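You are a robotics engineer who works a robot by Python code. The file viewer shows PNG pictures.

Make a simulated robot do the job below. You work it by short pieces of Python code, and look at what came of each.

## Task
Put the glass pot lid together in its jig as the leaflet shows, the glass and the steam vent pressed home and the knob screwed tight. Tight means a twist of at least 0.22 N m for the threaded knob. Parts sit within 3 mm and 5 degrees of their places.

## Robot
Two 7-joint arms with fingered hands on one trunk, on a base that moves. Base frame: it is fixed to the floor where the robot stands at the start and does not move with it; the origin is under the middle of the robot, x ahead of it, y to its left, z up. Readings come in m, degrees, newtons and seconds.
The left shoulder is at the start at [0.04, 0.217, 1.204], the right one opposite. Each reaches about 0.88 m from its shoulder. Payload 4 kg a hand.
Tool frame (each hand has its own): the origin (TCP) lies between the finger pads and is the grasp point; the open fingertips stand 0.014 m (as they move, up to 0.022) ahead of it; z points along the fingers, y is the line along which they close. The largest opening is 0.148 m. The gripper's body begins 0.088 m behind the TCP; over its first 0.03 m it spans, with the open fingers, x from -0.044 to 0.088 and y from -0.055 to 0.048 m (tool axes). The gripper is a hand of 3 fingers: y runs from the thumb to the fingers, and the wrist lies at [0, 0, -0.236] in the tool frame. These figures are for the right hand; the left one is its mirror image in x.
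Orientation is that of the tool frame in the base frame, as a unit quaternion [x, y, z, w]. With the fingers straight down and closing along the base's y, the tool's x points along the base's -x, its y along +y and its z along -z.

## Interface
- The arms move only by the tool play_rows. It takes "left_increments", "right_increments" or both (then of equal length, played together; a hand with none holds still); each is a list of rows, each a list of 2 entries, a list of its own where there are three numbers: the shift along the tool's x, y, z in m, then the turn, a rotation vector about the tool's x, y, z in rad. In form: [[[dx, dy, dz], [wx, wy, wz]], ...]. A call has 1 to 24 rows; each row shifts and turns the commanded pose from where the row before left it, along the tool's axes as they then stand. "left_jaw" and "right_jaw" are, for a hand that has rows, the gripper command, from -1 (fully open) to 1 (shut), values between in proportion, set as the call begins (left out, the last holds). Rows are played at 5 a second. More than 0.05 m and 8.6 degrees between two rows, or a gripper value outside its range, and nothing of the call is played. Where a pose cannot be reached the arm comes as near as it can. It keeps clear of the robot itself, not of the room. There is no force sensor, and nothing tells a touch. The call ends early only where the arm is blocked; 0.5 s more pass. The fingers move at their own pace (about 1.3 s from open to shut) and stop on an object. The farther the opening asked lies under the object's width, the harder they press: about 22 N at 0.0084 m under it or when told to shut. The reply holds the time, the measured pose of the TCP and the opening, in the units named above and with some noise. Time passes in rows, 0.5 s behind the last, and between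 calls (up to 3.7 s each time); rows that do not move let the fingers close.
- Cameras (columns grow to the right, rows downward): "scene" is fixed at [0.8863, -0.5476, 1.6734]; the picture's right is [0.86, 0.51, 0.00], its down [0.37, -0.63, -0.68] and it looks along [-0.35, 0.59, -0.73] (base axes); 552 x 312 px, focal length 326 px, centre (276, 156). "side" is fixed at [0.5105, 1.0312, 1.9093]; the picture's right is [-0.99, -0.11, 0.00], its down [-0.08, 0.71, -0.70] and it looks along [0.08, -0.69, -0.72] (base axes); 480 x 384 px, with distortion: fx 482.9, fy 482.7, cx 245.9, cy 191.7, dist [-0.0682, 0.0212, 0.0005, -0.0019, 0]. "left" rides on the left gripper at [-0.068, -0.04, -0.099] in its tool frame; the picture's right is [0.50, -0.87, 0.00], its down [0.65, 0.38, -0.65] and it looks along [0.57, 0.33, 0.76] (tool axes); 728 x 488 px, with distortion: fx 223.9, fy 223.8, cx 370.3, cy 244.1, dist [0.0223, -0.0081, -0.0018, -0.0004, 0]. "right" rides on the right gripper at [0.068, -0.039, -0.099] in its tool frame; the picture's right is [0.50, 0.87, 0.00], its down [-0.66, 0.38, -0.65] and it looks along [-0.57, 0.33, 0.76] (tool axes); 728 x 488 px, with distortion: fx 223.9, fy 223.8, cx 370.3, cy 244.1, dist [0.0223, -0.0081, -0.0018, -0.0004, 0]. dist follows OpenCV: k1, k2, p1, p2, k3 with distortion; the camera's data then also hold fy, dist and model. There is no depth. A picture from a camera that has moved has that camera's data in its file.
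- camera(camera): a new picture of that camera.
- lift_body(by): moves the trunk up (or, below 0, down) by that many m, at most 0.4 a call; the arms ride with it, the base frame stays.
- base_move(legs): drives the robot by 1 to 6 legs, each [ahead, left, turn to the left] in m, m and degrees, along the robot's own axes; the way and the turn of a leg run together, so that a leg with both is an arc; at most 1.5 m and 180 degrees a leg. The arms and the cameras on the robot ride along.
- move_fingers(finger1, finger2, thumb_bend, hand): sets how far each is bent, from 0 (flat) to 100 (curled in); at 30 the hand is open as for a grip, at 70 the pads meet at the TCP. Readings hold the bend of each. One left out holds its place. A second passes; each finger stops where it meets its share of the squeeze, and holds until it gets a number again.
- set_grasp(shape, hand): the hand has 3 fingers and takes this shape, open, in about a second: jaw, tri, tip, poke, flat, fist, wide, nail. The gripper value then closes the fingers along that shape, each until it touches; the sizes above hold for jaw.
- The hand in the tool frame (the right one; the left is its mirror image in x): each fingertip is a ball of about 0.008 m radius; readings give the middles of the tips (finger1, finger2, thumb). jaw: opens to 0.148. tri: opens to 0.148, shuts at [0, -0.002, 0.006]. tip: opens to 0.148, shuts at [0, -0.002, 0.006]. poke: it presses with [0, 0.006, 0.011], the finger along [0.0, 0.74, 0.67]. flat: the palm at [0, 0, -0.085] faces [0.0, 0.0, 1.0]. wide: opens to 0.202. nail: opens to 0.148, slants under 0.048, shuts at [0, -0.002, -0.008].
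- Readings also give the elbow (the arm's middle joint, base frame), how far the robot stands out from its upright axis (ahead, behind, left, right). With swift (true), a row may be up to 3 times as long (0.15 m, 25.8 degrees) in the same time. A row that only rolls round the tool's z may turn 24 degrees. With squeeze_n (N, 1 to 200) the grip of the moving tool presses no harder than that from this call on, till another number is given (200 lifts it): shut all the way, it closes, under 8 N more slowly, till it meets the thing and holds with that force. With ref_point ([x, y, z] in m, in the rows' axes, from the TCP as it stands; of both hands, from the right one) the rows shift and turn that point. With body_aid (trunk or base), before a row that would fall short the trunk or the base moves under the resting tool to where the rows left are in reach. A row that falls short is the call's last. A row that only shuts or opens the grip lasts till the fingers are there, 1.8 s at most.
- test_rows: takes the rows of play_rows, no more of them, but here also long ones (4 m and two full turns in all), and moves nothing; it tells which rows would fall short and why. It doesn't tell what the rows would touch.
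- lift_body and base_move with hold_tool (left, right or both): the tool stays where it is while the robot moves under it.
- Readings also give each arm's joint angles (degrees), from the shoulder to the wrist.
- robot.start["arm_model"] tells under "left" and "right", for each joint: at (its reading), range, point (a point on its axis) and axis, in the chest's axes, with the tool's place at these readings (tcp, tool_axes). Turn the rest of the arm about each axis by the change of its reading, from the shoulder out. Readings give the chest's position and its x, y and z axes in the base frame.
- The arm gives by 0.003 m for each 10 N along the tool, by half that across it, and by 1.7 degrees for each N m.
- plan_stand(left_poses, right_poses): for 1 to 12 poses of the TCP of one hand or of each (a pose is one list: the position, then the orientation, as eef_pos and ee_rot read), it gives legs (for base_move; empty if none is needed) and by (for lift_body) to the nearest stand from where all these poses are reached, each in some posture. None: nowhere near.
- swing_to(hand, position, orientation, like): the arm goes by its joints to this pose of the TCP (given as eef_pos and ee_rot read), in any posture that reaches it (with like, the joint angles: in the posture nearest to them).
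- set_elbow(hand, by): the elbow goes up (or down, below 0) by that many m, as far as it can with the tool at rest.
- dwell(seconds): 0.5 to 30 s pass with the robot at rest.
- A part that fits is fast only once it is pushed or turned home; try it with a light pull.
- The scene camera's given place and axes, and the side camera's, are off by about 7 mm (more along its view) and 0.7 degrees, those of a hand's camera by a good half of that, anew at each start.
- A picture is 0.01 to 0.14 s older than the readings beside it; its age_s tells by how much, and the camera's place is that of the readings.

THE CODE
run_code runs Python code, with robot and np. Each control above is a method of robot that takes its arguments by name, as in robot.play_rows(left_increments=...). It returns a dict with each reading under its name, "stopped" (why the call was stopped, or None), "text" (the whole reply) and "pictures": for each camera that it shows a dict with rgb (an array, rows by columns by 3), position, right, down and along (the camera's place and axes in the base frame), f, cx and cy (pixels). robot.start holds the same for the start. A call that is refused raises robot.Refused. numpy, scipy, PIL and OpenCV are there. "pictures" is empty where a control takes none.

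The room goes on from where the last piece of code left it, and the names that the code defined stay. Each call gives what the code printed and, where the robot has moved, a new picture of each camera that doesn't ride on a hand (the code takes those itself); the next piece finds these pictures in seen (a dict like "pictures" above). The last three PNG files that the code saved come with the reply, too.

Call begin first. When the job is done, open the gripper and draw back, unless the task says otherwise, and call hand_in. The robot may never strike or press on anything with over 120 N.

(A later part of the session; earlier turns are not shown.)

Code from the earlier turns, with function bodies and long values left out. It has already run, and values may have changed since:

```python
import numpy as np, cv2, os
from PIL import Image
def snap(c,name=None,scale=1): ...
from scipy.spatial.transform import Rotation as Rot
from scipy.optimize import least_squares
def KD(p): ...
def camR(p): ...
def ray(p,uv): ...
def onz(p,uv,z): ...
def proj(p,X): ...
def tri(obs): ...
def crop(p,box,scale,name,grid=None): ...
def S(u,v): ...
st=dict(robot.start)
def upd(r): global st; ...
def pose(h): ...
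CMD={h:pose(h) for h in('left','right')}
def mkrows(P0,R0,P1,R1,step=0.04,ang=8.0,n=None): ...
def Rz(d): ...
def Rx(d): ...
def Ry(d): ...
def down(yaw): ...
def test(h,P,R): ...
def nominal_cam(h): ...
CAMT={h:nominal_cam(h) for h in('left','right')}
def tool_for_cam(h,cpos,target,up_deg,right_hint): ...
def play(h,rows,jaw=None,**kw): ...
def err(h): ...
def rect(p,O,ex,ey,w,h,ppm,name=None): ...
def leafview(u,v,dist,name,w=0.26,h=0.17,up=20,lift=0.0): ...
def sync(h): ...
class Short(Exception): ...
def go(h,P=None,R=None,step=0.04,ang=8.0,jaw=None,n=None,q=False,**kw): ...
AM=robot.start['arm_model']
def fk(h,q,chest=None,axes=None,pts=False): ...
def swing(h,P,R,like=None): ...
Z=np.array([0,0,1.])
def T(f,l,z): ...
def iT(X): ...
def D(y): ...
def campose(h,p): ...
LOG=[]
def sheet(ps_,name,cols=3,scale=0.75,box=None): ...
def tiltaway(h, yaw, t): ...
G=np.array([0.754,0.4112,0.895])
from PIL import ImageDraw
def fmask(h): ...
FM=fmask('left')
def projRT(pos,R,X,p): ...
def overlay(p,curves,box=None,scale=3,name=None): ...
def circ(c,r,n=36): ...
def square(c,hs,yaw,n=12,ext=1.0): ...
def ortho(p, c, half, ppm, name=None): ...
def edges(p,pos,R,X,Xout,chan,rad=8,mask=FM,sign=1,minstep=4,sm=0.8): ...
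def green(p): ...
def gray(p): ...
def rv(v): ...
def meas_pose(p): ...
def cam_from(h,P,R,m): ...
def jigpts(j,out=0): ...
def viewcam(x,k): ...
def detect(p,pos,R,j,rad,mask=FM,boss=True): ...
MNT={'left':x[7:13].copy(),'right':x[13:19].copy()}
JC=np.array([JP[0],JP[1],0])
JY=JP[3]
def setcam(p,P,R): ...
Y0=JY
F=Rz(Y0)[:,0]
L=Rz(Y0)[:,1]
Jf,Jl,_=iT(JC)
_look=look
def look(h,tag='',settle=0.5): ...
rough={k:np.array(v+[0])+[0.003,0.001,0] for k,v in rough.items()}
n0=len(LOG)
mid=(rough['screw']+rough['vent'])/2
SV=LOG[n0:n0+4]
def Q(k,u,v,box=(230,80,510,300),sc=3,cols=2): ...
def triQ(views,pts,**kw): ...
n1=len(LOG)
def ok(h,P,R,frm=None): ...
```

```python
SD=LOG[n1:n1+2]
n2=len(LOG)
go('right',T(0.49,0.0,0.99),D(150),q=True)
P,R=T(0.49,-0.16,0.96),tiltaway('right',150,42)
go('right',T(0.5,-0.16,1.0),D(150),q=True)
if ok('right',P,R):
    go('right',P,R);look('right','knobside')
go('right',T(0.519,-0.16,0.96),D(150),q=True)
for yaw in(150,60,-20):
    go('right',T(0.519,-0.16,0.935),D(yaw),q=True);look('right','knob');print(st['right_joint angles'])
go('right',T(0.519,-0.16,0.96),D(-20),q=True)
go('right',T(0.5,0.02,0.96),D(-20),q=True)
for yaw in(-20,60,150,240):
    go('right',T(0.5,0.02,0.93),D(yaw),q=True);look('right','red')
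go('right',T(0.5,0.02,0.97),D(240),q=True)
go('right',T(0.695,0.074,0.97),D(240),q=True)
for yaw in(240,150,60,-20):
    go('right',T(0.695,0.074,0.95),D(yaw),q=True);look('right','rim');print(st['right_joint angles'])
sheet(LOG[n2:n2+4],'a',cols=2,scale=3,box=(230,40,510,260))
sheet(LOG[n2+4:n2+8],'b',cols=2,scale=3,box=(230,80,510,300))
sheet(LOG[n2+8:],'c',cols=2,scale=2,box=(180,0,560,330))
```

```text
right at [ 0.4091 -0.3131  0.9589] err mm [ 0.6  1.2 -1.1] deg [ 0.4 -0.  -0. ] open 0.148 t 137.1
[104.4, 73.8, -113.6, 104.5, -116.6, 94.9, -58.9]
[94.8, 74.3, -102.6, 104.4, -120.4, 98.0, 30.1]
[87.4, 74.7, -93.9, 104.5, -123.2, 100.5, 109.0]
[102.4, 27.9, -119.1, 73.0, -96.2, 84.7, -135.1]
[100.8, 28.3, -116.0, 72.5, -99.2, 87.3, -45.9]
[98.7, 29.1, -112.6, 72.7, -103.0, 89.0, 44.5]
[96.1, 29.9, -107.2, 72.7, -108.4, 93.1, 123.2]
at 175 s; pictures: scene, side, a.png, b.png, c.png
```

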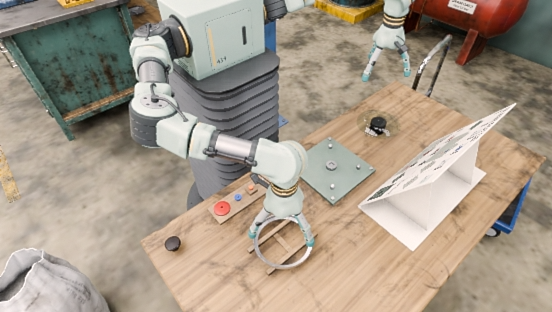

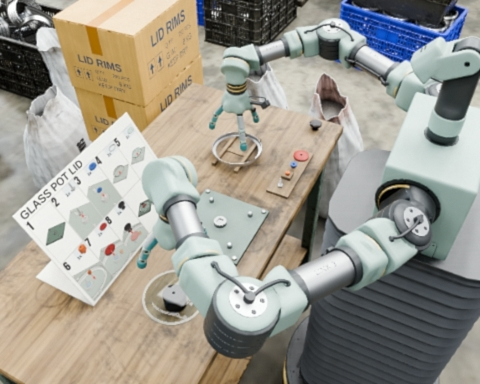

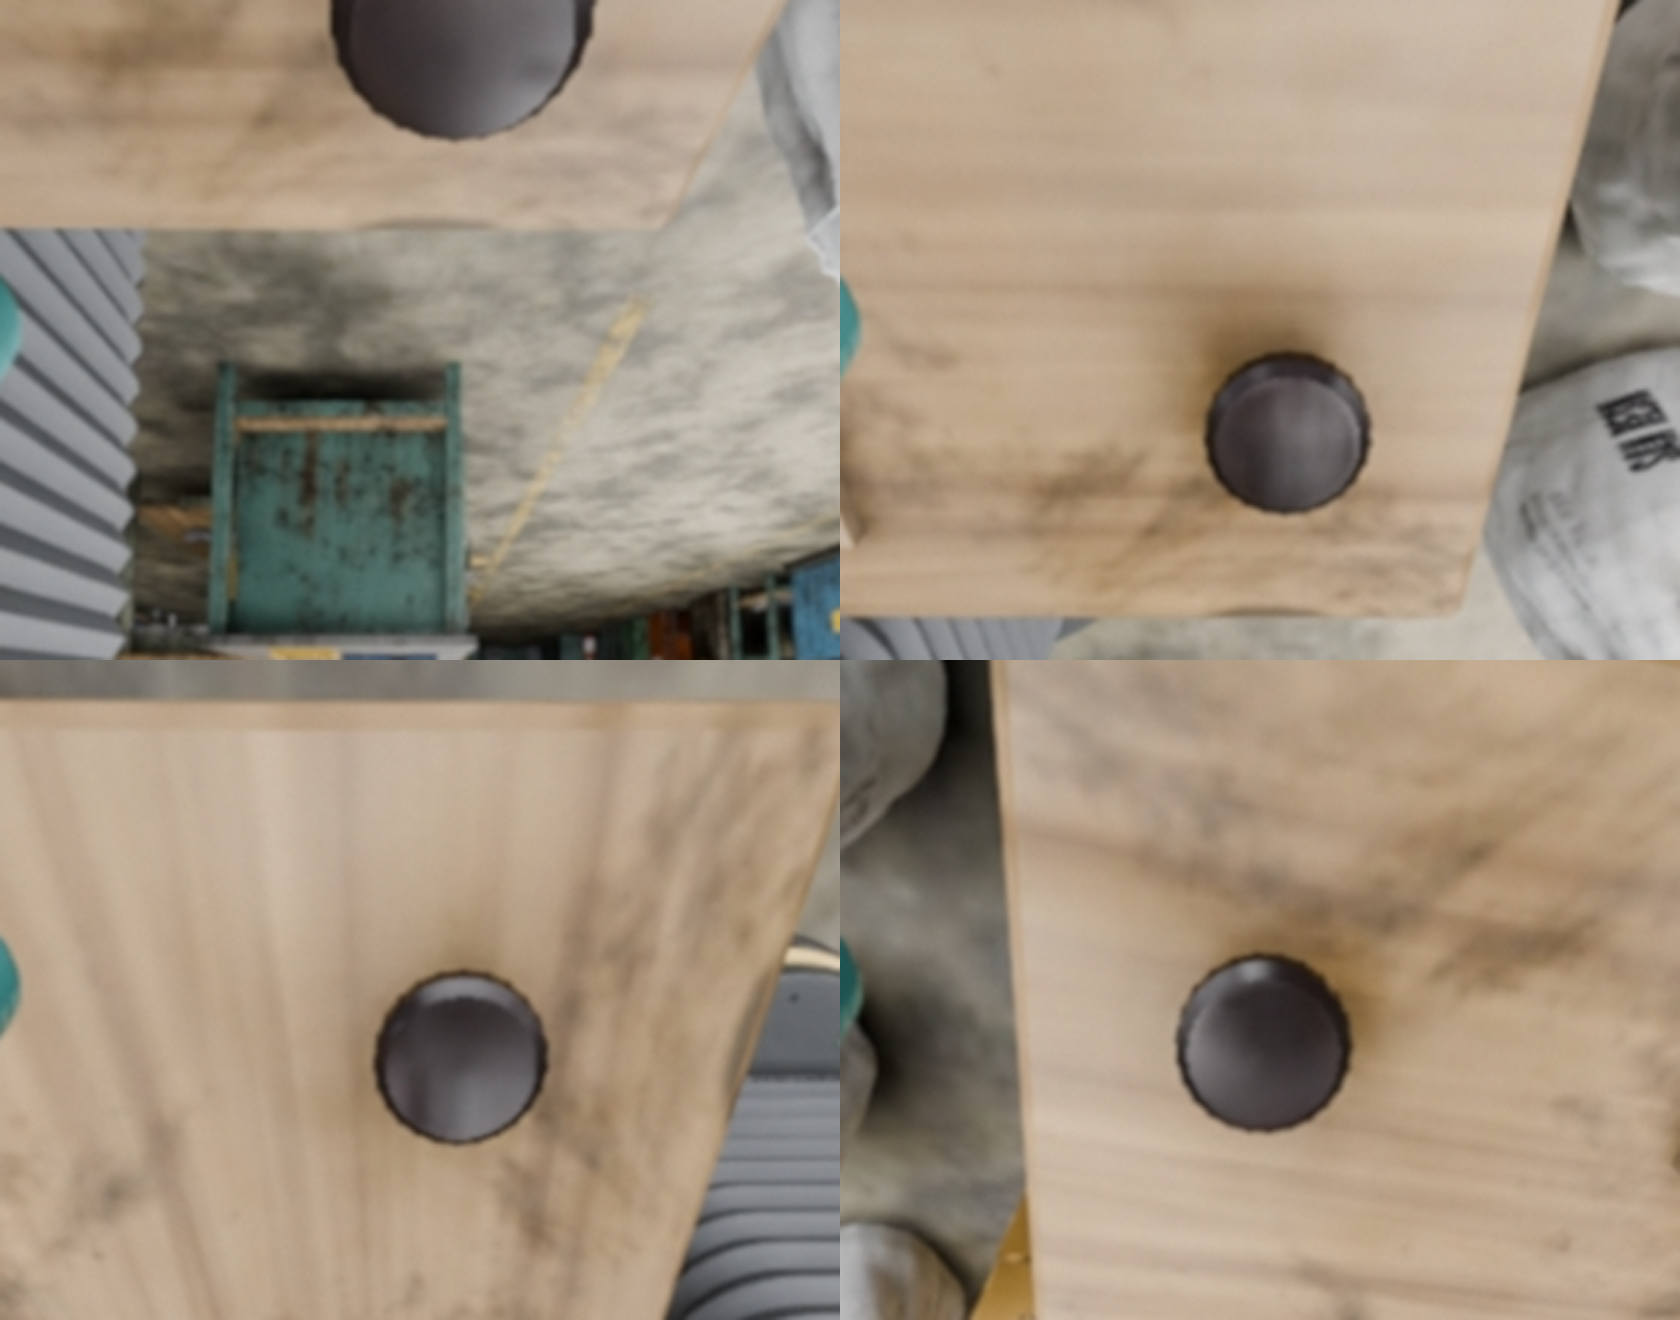

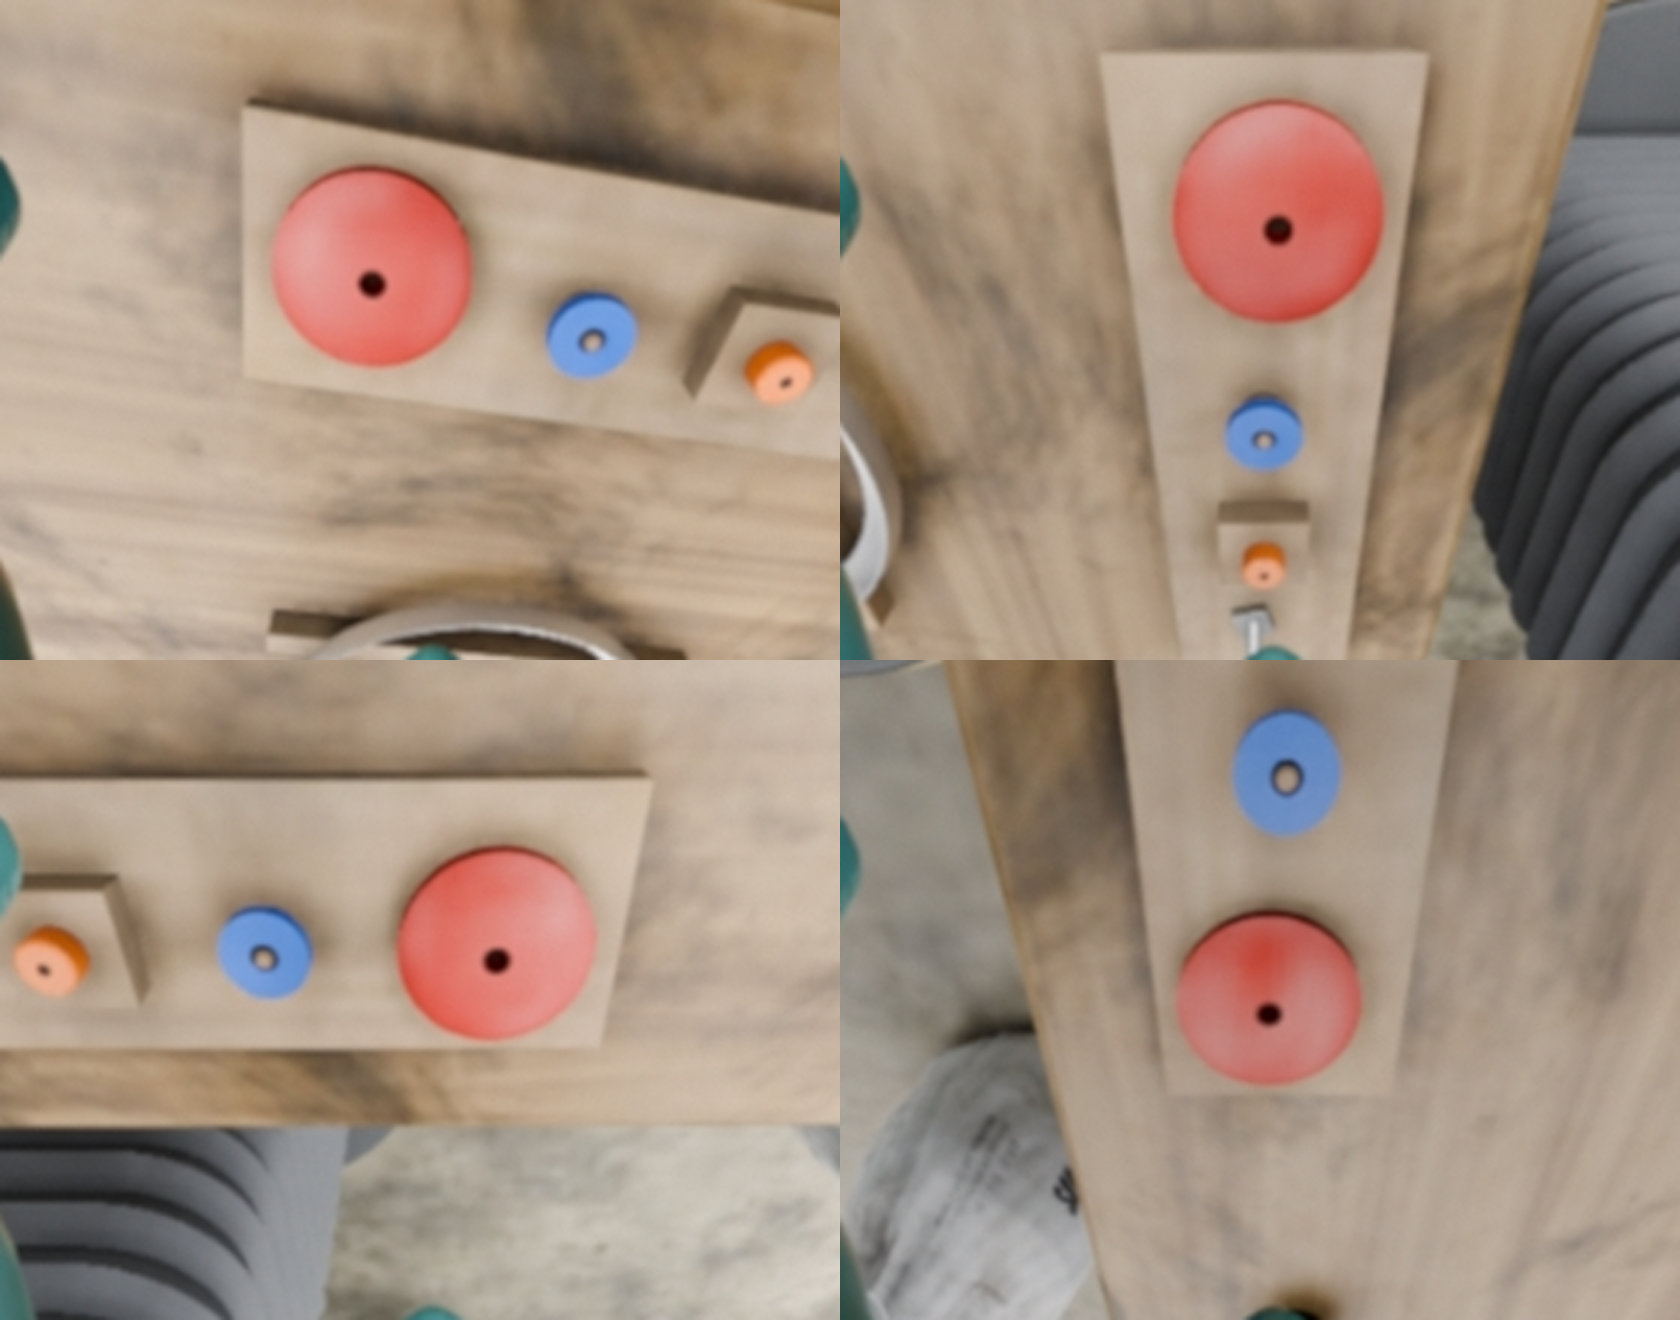

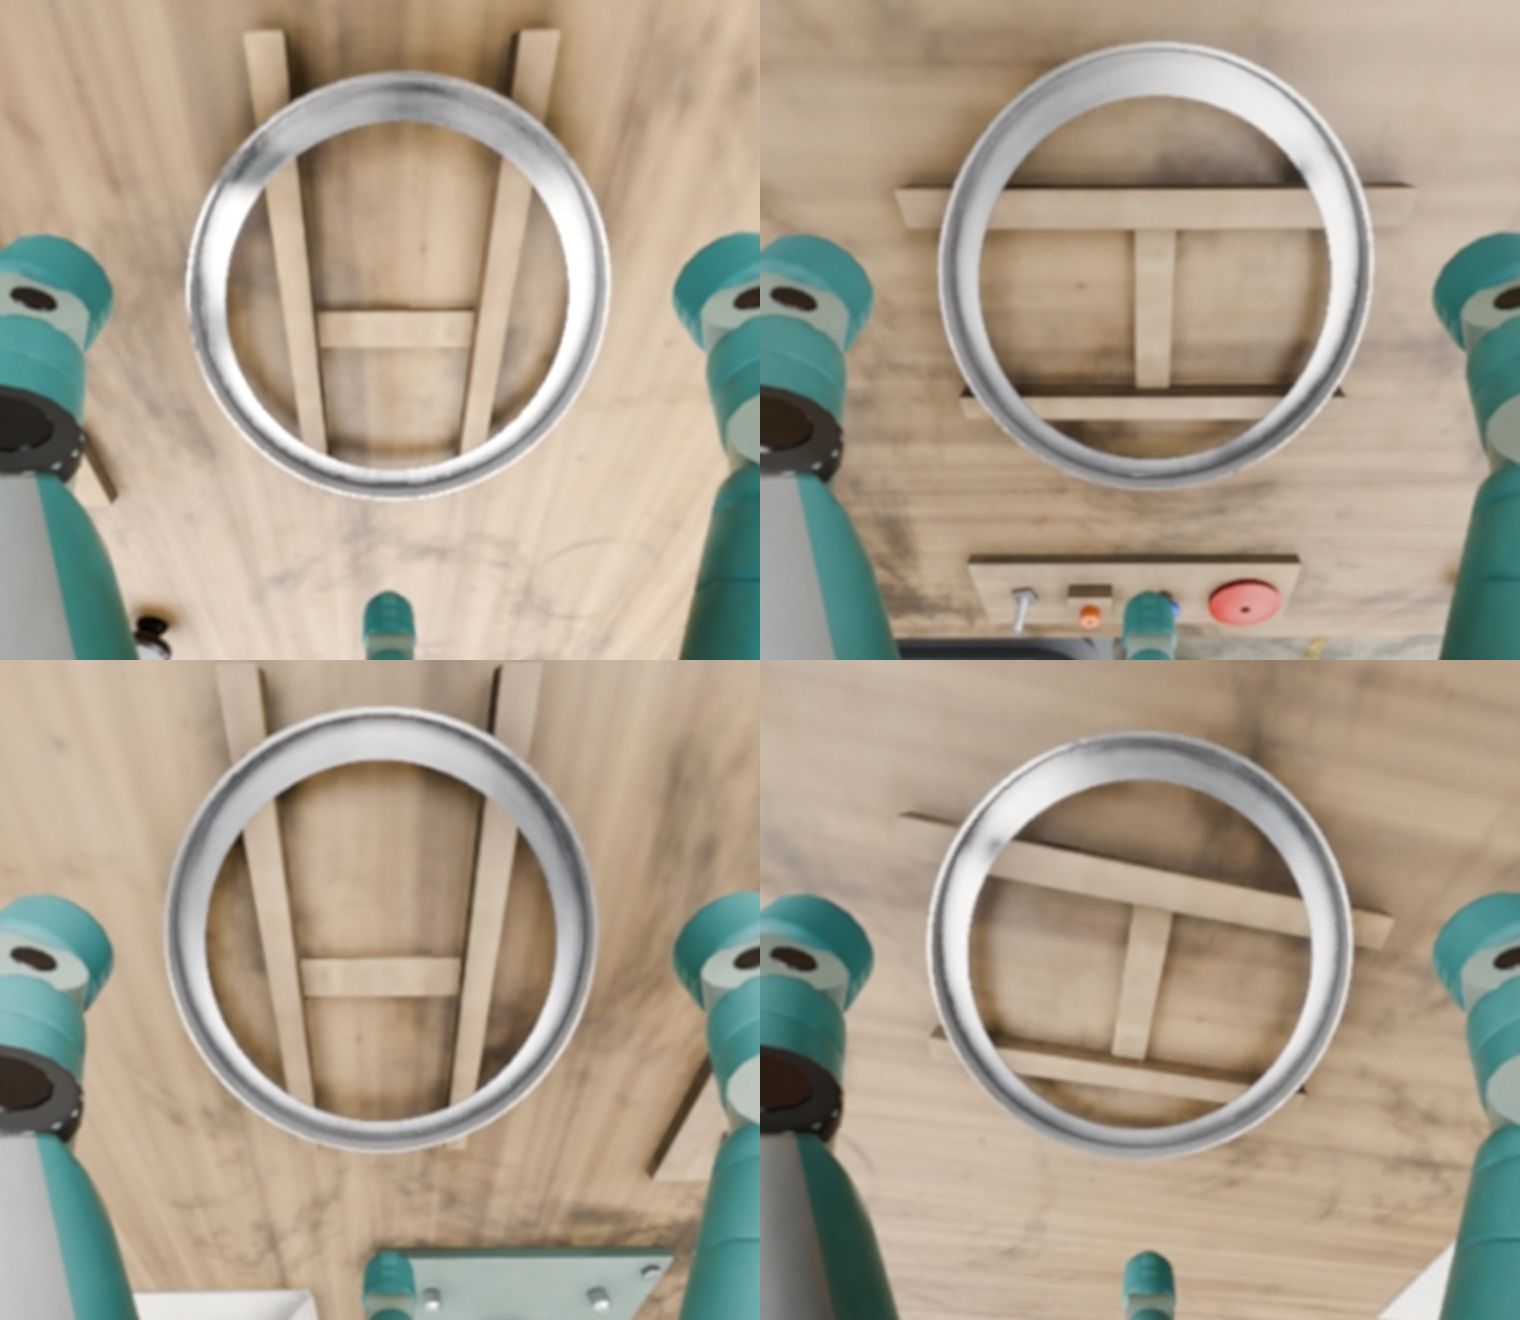

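```python
print(st['chest position'],st['trunk travel left (down, up)'],err('left'),err('right'))
KN=LOG[n2+1:n2+4];RD=LOG[n2+4:n2+8];RM=LOG[n2+8:n2+12];GL=LOG[10:13]
def fitcirc(views,c0,r0,chanf,sign=1,rads=(8,4,2),n=48,arc=None,fixz=False,fixr=False,mask=FM,minstep=4,q=False):
    v=np.r_[c0,r0].astype(float);v0=v.copy()
    ch=[chanf(p) for p in views]
    for rad in rads:
        DET=[]
        for p,c in zip(views,ch):
            X=circ(v[:3],v[3],n);e=edges(p,p['position'],camR(p),X,circ(v[:3],v[3]+1e-3,n),c,rad,mask,sign,minstep)
            if arc is not None:
                d=p['position']-v[:3];d[2]=0;d/=np.linalg.norm(d)
                e=[a for a in e if arc[0]<=((X[a[0]]-v[:3])@d)/v[3]<=arc[1]]
            DET.append((np.array([a[0] for a in e],int),np.array([a[1] for a in e]).reshape(-1,2),np.array([a[2] for a in e]).reshape(-1,2)))
        def rs(v):
            X=circ(v[:3],v[3],n)
            return np.concatenate([((projRT(p['position'],camR(p),X[I],p)-U)*N).sum(1) for p,(I,U,N) in zip(views,DET)]+[[(v[2]-v0[2])*(1e5 if fixz else 1),(v[3]-v0[3])*(1e5 if fixr else 1)]])
        s=least_squares(rs,v,loss='soft_l1',f_scale=0.5,x_scale=1e-3);v=s.x
    if not q: print('c',iT(v[:3]).round(4),'r',round(v[3],4),'n',len(s.fun),'med',np.median(np.abs(s.fun)).round(2))
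    return v[:3],v[3]
def sat(p):
    a=p['rgb'].astype(float);return (a[...,0]-a[...,2])/(a.sum(2)+30)*600
def neg(f): return lambda p:-f(p)
def red(p): return -green(p)
print('rim top outer');RIMc,RIMr=fitcirc(RM,T(0.6956,0.0738,0.878),0.075,neg(sat),rads=(14,6,3))
print('rim inner');RIMi,RIMir=fitcirc(RM,T(0.6956,0.0738,0.868),0.066,sat,rads=(8,4,3))
print('glass');GLc,GLr=fitcirc(GL,T(*iT(G)[:2],0.885),0.072,green,rads=(16,6,3),minstep=2)
print('knob');KNc,KNr=fitcirc(KN,T(0.519,-0.16,0.882),0.02,neg(gray),rads=(14,6,3))
print('red');RDc,RDr=fitcirc(RD,T(0.5,0.0062,0.865),0.026,red,rads=(8,4,2),arc=(-1,0.3))
print('redhole');RHc,RHr=fitcirc(RD+SD[1:],T(0.5,0.0062,0.868),0.0035,neg(gray),rads=(4,2,2),n=24)
print('blue');BLc,BLr=fitcirc(RD+SV+SD,T(0.502,0.062,0.874),0.0115,neg(sat),rads=(4,2,2),arc=(-1,0.1))
print('vent');VTc,VTr=fitcirc(RD+SV+SD,T(0.5022,0.1123,0.881),0.007,red,rads=(4,2,2),arc=(-1,0.1))
sheet([overlay(p,[circ(RIMc,RIMr,90),circ(RIMi,RIMir,90)],(180,0,560,280),2) for p in RM[:2]]+[overlay(p,[circ(GLc,GLr,90)],(180,0,560,280),2) for p in GL[:2]],'a',2,1)
```

```text
[0.1909, 0.2389, 1.214] [-0.385, 0.121] (array([-1.0339, -0.3525, -0.3   ]), array([-0.1321, -0.0939, -0.0661])) (array([ 0.1298,  1.9036, -0.4   ]), array([ 0.1078, -0.0387,  0.2271]))
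rim top outer
c [0.6973 0.073  0.8773] r 0.081 n 194 med 0.22
rim inner
c [0.6974 0.0731 0.864 ] r 0.0696 n 194 med 0.27
glass
c [0.5767 0.6427 0.8823] r 0.0786 n 141 med 0.39
knob
c [ 0.5124 -0.1615  0.875 ] r 0.0218 n 146 med 0.53
red
c [0.4991 0.005  0.8666] r 0.0249 n 116 med 0.43
redhole
c [0.4993 0.0054 0.8687] r 0.0031 n 121 med 0.43
blue
c [0.5024 0.0621 0.874 ] r 0.0111 n 256 med 0.42
vent
c [0.5024 0.1124 0.88  ] r 0.0076 n 211 med 0.31
at 175 s; pictures: a.png
```

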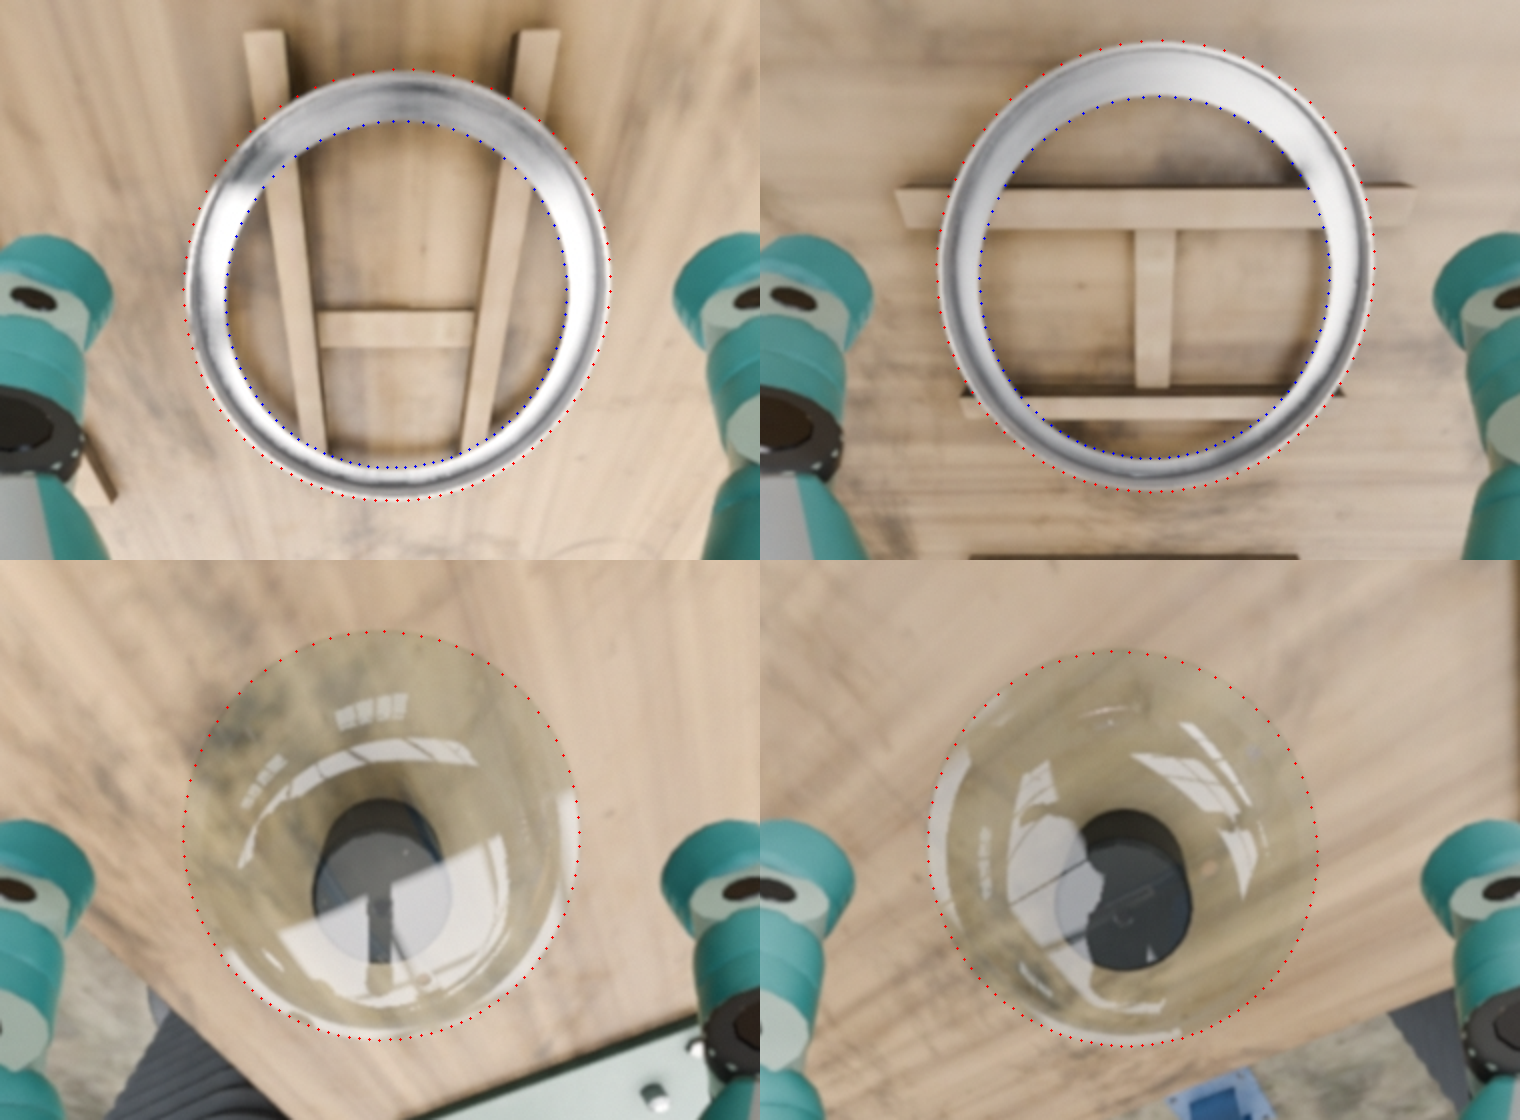

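```python
def gridimg(im,x0,y0,ppm,step,sx=1,sy=1):
    im=Image.fromarray(im);d=ImageDraw.Draw(im);w,h=im.size
    for k in range(-200,2000):
        v=k*step
        X=(v-x0)*sx*ppm
        if 0<=X<w: d.line([(X,0),(X,6)],fill='red');d.line([(X,h-6),(X,h)],fill='red');d.text((X+1,6),'%g'%round(v*1000,1),fill='red')
        Y=(v-y0)*sy*ppm
        if 0<=Y<h: d.line([(0,Y),(6,Y)],fill='red');d.line([(w-6,Y),(w,Y)],fill='red');d.text((8,Y-5),'%g'%round(v*1000,1),fill='red')
    return np.array(im)
def elev(p,c,hw,z0,z1,ppm=12000,step=0.005,axis=True):
    d=np.array(c)-p['position'];d[2]=0;d/=np.linalg.norm(d);r=np.cross(d,Z)
    O=np.array([c[0],c[1],z1])-hw*r
    im=rect(p,O,r,-Z,2*hw,z1-z0,ppm)
    if axis: im[::6,im.shape[1]//2]=(255,0,255)
    return gridimg(im,-hw,z1,ppm,step,1,-1)
def top(p,c,half,ppm=12000,step=0.005,marks=()):
    im=ortho(p,c,half,ppm)
    for m in marks:
        for X in np.array(m).reshape(-1,3):
            d=X-np.array(c);cv2.circle(im,(int(round((half-d@L)*ppm)),int(round((half-d@F)*ppm))),1,(255,0,255),-1)
    return gridimg(im,half,half,ppm,step,-1,-1)
SC=T(0.506,0.1587,0.863)
sheet([elev(SD[0],SC,0.02,0.845,0.9),elev(SD[0],VTc,0.02,0.845,0.9),elev(SD[1],BLc,0.02,0.845,0.9),elev(SD[1],RDc,0.02,0.845,0.9)],'a',4,1)
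sheet([top(p,SC,0.016) for p in SV+SD[:1]+[LOG[3]]],'b',3,1)
sheet([elev(p,KNc,0.035,0.835,0.9,8000) for p in [LOG[n2],RM[0],SD[1]]],'c',3,1)
```

```text
at 175 s; pictures: a.png, b.png, c.png
```

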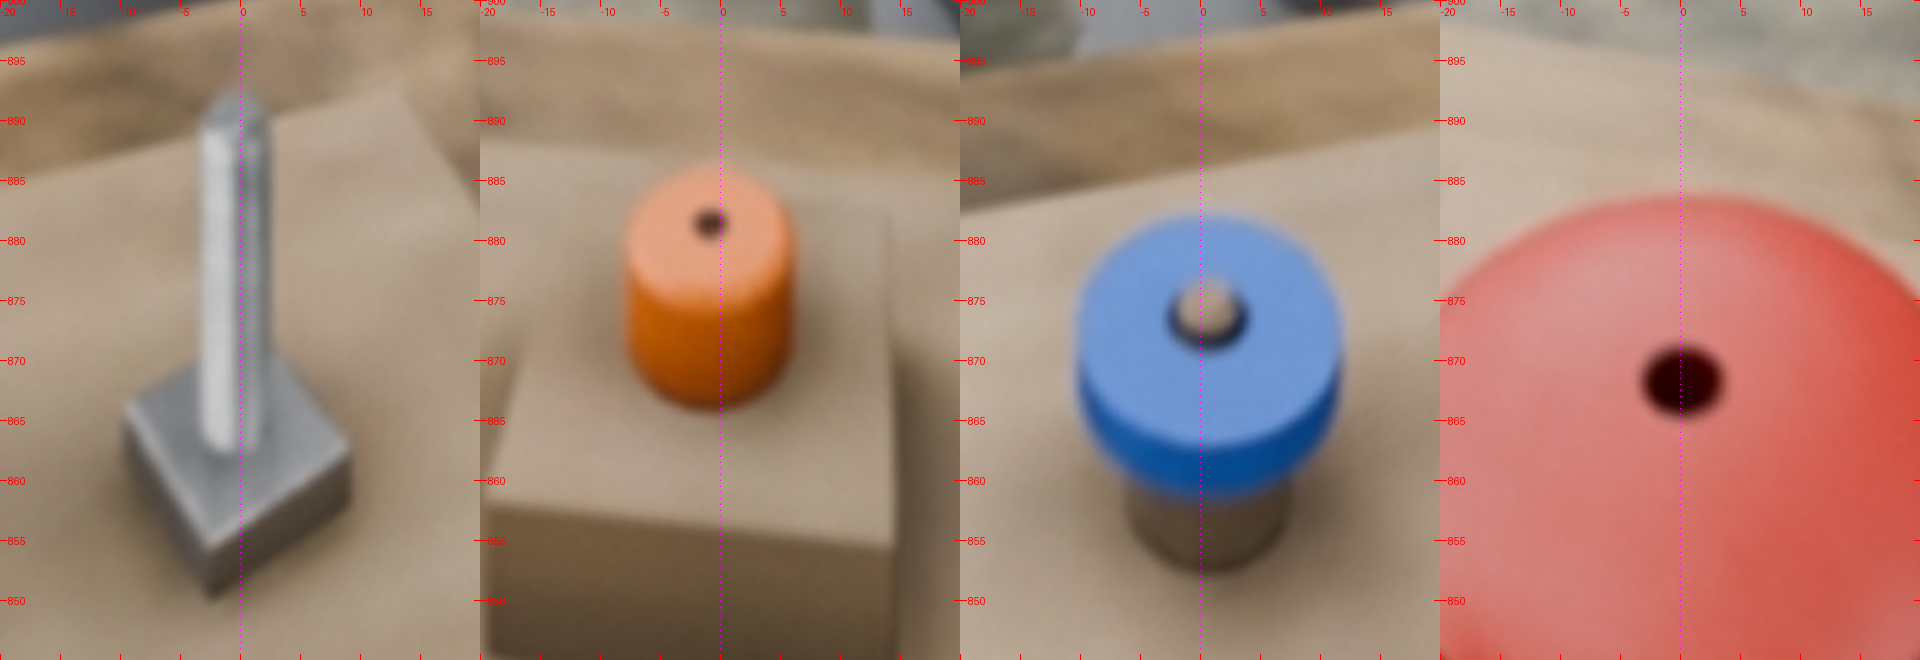

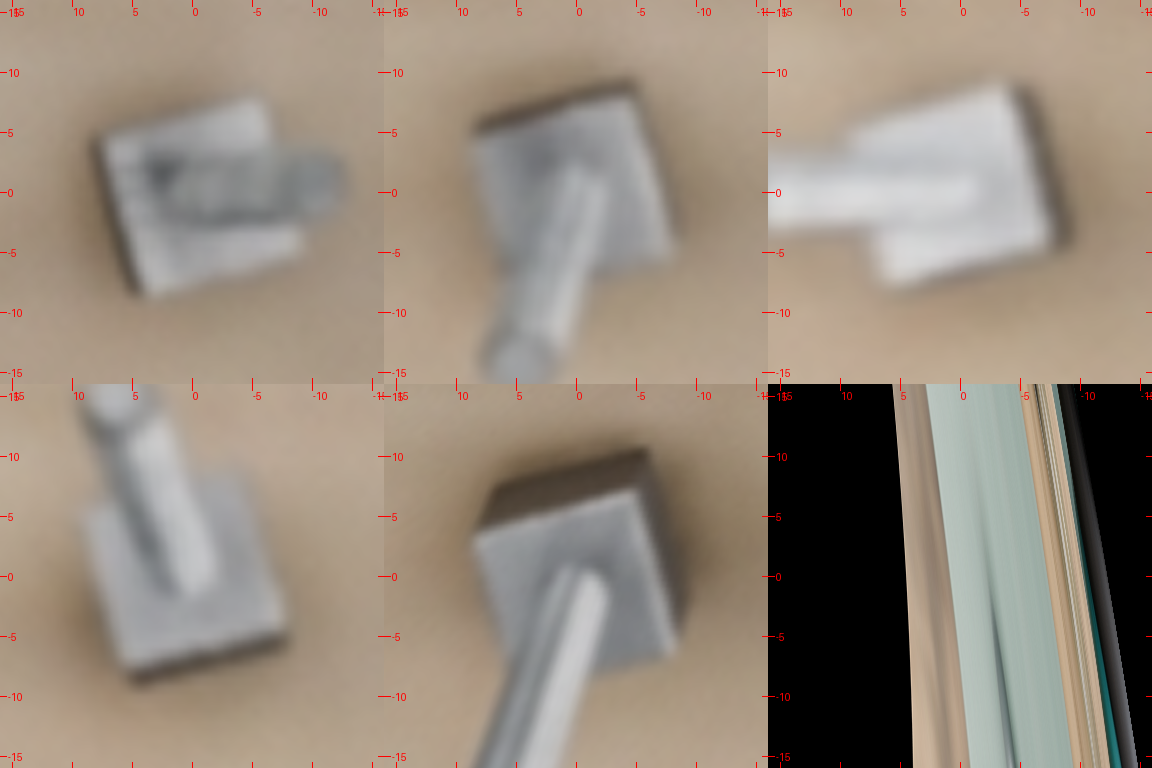

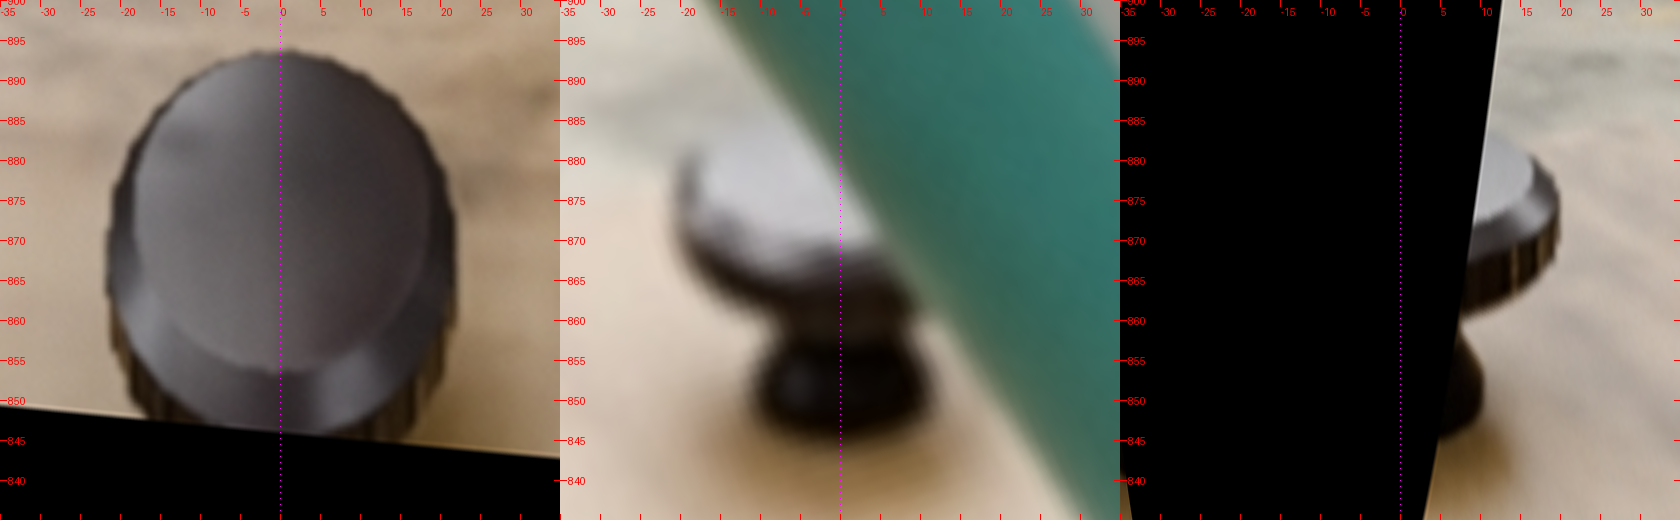

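```python
def jaw(h,v,n=1,**kw):
    r=upd(robot.play_rows(**{h+'_increments':[[[0,0,0],[0,0,0]]]*n,h+'_jaw':float(v)},**kw))
    return r
go('right',T(0.52,0.16,1.0),D(0),q=True)
ims=[]
for v in(-0.5,0,0.4,0.6,0.7,0.8,0.9,1):
    r=jaw('right',v);print(v,r['right_opening'],r['right_bend'],r['right_fingertips'],r['clock'])
    if v in(0.4,0.7,0.8,1): ims.append(snap('right'))
sheet(ims,'a',2,2,box=(170,130,570,488))
```

```text
-0.5 0.1077 [40.0, 40.0, 41.0] [[0.055, 0.0307, 0.0066], [-0.0549, 0.0318, 0.0062], [0.0007, -0.0631, 0.0061]] 178.7
0 0.0737 [51.0, 50.0, 50.0] [[0.0381, 0.0221, 0.0051], [-0.0382, 0.0216, 0.0051], [0.0007, -0.0452, 0.0061]] 180.2
0.4 0.0442 [58.0, 58.0, 58.0] [[0.0256, 0.0157, 0.0056], [-0.0262, 0.0149, 0.0058], [-0.0001, -0.0299, 0.0063]] 181.7
0.6 0.0294 [65.0, 65.0, 62.0] [[0.016, 0.0096, 0.0037], [-0.0158, 0.0083, 0.005], [-0.0002, -0.0209, 0.0055]] 182.8
0.7 0.0225 [65.0, 64.0, 64.0] [[0.0163, 0.0084, 0.0054], [-0.016, 0.0095, 0.0053], [-0.0003, -0.0187, 0.0063]] 184.1
0.8 0.0161 [67.0, 67.0, 66.0] [[0.0113, 0.0066, 0.0052], [-0.0123, 0.0066, 0.0054], [0.0006, -0.0149, 0.0057]] 185.2
0.9 0.008 [70.0, 70.0, 68.0] [[0.0077, 0.004, 0.0045], [-0.0074, 0.0035, 0.0049], [0.0, -0.0105, 0.0054]] 186.7
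1 0.0 [71.0, 71.0, 70.0] [[0.0051, 0.0031, 0.0045], [-0.0051, 0.0028, 0.0061], [0.0002, -0.0055, 0.0059]] 187.7
at 188 s; pictures: scene, side, a.png
```

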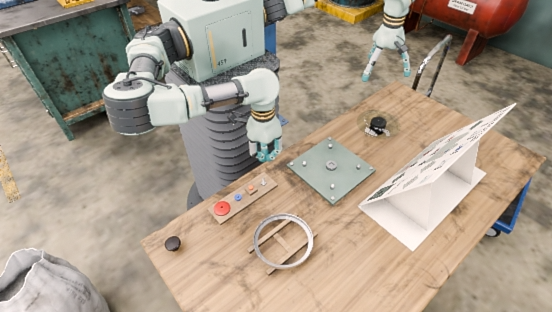

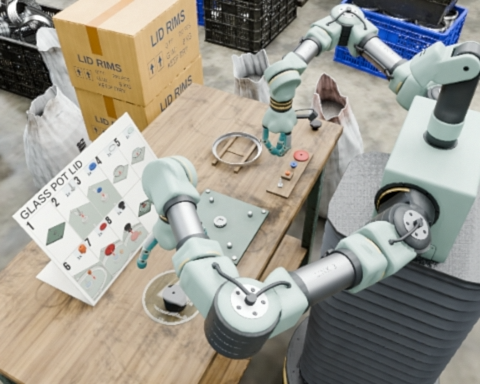

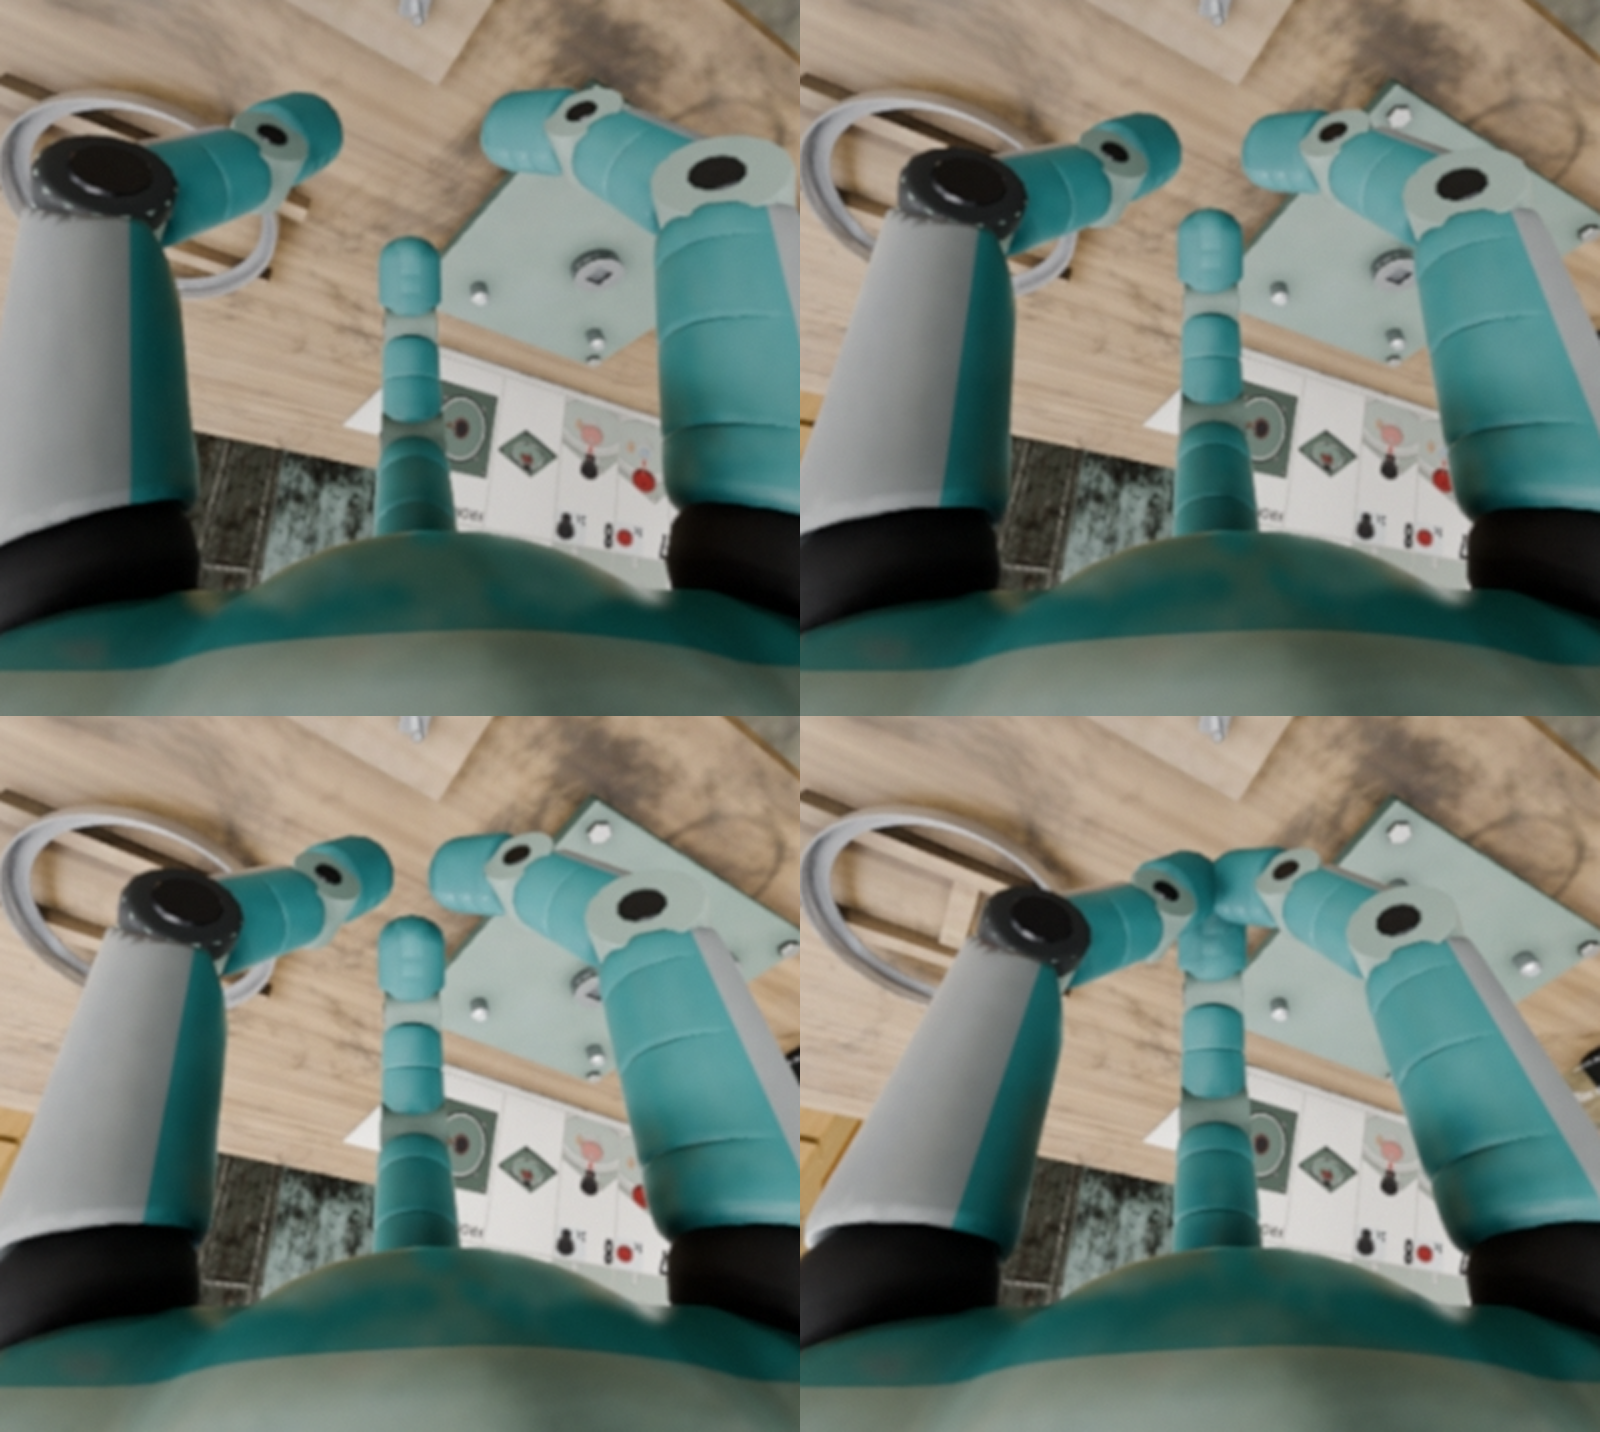

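```python
def ik(h,P,R,q0,w=0.0005):
    rng=np.array(AM[h]['range']);lo=rng[:,0]+2;hi=rng[:,1]-2
    q0=np.clip(np.array(q0,float),lo+.1,hi-.1)
    def f(q):
        T_,R_=fk(h,q);return np.r_[(T_-P)*10,Rot.from_matrix(R_@R.T).as_rotvec(),w*np.radians(q-q0)]
    s=least_squares(f,q0,bounds=(lo,hi));return s.x,np.linalg.norm(s.fun[:6])
def obs_pose(cam,az,tilt):
    # camera at cam (table frame), hand pointing along azimuth az, tilted from vertical by tilt, camera on the low side
    R=tiltaway('left',az+210,tilt)
    return T(*cam)-R@(CAMT['left'][0]+MNT['left'][:3]),R
def pix(h,P,R,X):
    pos,Rc=cam_from(h,P,R,MNT[h]);return projRT(pos,Rc,X,LOG[0]).round(0)
rs_=np.random.RandomState(0)
for cam,az,tilt in [((0.50,0.48,0.915),0,60),((0.52,0.49,0.915),-10,55),((0.49,0.46,0.915),5,60),((0.597,0.51,0.925),-45,60),((0.597,0.51,0.925),-135,55)]:
    P,R=obs_pose(cam,az,tilt)
    print(cam,az,tilt,'tcp',iT(P),pix('left',P,R,[JC+Z*0.87,JC+Z*0.92]).ravel())
    sols=[]
    for k in range(8):
        q0=np.array([80,40,-80,100,-120,80,100])+rs_.randn(7)*[25,20,35,10,70,60,70]*(k>0)
        q,e=ik('left',P,R,q0)
        if e<0.003:
            pts=fk('left',q,pts=True)[2];print('   ',q.round(0),'elbow',iT(pts[3]).round(2),'wrist',iT(pts[5]).round(2))
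print(st['left_joint angles'])
```

```text
(0.5, 0.48, 0.915) 0 60 tcp [0.6207 0.4794 0.9346] [ 87.  80. 114. 213.]
    [  27.   36.  -45.  133.   31. -103.   27.] elbow [0.29 0.7  0.94] wrist [0.42 0.48 1.05]
(0.52, 0.49, 0.915) -10 55 tcp [0.64   0.4683 0.924 ] [112. 107. 127. 233.]
    [ 64.  50. -89. 127.  35. -82.  45.] elbow [0.37 0.77 1.09] wrist [0.45 0.5  1.06]
(0.49, 0.46, 0.915) 5 60 tcp [0.6103 0.4699 0.9346] [121.  82. 145. 213.]
    [  93.   32. -132.  134.   46. -113.  104.] elbow [0.45 0.68 1.2 ] wrist [0.41 0.45 1.05]
    [ 16.  19. -30. 134. 133. 109. 121.] elbow [0.26 0.61 0.88] wrist [0.41 0.45 1.05]
    [  71.   41. -103.  134.   42. -117.   82.] elbow [0.41 0.73 1.11] wrist [0.41 0.45 1.05]
    [  38.   38.  -62.  134.   34. -116.   49.] elbow [0.33 0.71 0.98] wrist [0.41 0.45 1.05]
(0.597, 0.51, 0.925) -45 60 tcp [0.6819 0.4242 0.9446] [108.  50. 134. 188.]
    [  49.   49.  -60.  108. -134.   41.  119.] elbow [0.34 0.77 1.05] wrist [0.54 0.57 1.06]
    [  41.   44.  -45.  108. -135.   51.  107.] elbow [0.33 0.75 1.01] wrist [0.54 0.57 1.06]
    [  26.   20.   -9.  108. -153.   87.   73.] elbow [0.31 0.63 0.91] wrist [0.54 0.57 1.06]
    [  35.   40.  -36.  108. -138.   59.  100.] elbow [0.32 0.73 0.98] wrist [0.54 0.57 1.06]
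    [  50.   49.  -61.  108. -134.   41.  120.] elbow [0.34 0.77 1.05] wrist [0.54 0.57 1.06]
    [  67.   53.  -85.  108. -138.   27.  140.] elbow [0.36 0.78 1.11] wrist [0.54 0.57 1.06]
    [  50.   49.  -61.  108. -134.   40.  120.] elbow [0.34 0.77 1.05] wrist [0.54 0.57 1.06]
    [  66.   52.  -84.  108. -138.   28.  139.] elbow [0.36 0.78 1.11] wrist [0.54 0.57 1.06]
(0.597, 0.51, 0.925) -135 55 tcp [0.5104 0.4242 0.934 ] [611.  82. 598. 208.]
    [ 68.  39. -78.  80. -88. 112. -13.] elbow [0.42 0.71 1.1 ] wrist [0.65 0.56 1.07]
    [  61.   37.  -65.   80. -100.  121.  -14.] elbow [0.41 0.71 1.07] wrist [0.65 0.56 1.07]
    [ 73.  40. -87.  80. -80. 107. -14.] elbow [0.42 0.72 1.12] wrist [0.65 0.56 1.07]
    [  54.   33.  -50.   80. -117.  135.  -19.] elbow [0.4  0.69 1.03] wrist [0.65 0.56 1.07]
    [ 102.   28. -144.   80. -162.  -86. -166.] elbow [0.46 0.66 1.25] wrist [0.65 0.56 1.07]
[119.7, 64.9, -107.6, 109.2, -114.3, 116.1, -85.6]
at 188 s; pictures: none, as the robot has not moved
```

```python
OBS=obs_pose((0.60,0.515,0.913),-143,58)
print(iT(OBS[0]),pix('left',*OBS,[JC+Z*0.87,JC+Z*0.92]))
jaw('left',0.8)
P=OBS[0]+Z*0.1
if ok('left',P,OBS[1]):
    go('left',P,OBS[1]);print(st['left_joint angles'],iT(st['left_elbow']))
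    if ok('left',*OBS):
        go('left',OBS[0]+Z*0.03,step=0.02);print(st['left_joint angles'],iT(st['left_elbow']))
p=look('left');Image.fromarray(p['rgb']).resize((1456,976),Image.BICUBIC).save('l.png')
```

```text
[0.5028 0.4425 0.9283] [[681.  86.]
 [656. 226.]]
left at [0.6229 0.2473 1.0262] err mm [ 1.3 -2.1 -2.1] deg [0.1 0.  0.2] open 0.0146 t 194.3
[86.9, 40.2, -94.3, 81.0, -75.5, 119.4, -22.7] [0.4318 0.7189 1.1889]
left at [0.6202 0.2495 0.9566] err mm [-1.4  0.1 -1.7] deg [0.1 0.  0.2] open 0.0146 t 195.7
[80.3, 38.8, -96.0, 77.8, -77.5, 115.1, -26.5] [0.4308 0.7099 1.151 ]
at 196 s; pictures: scene, side, l.png
```

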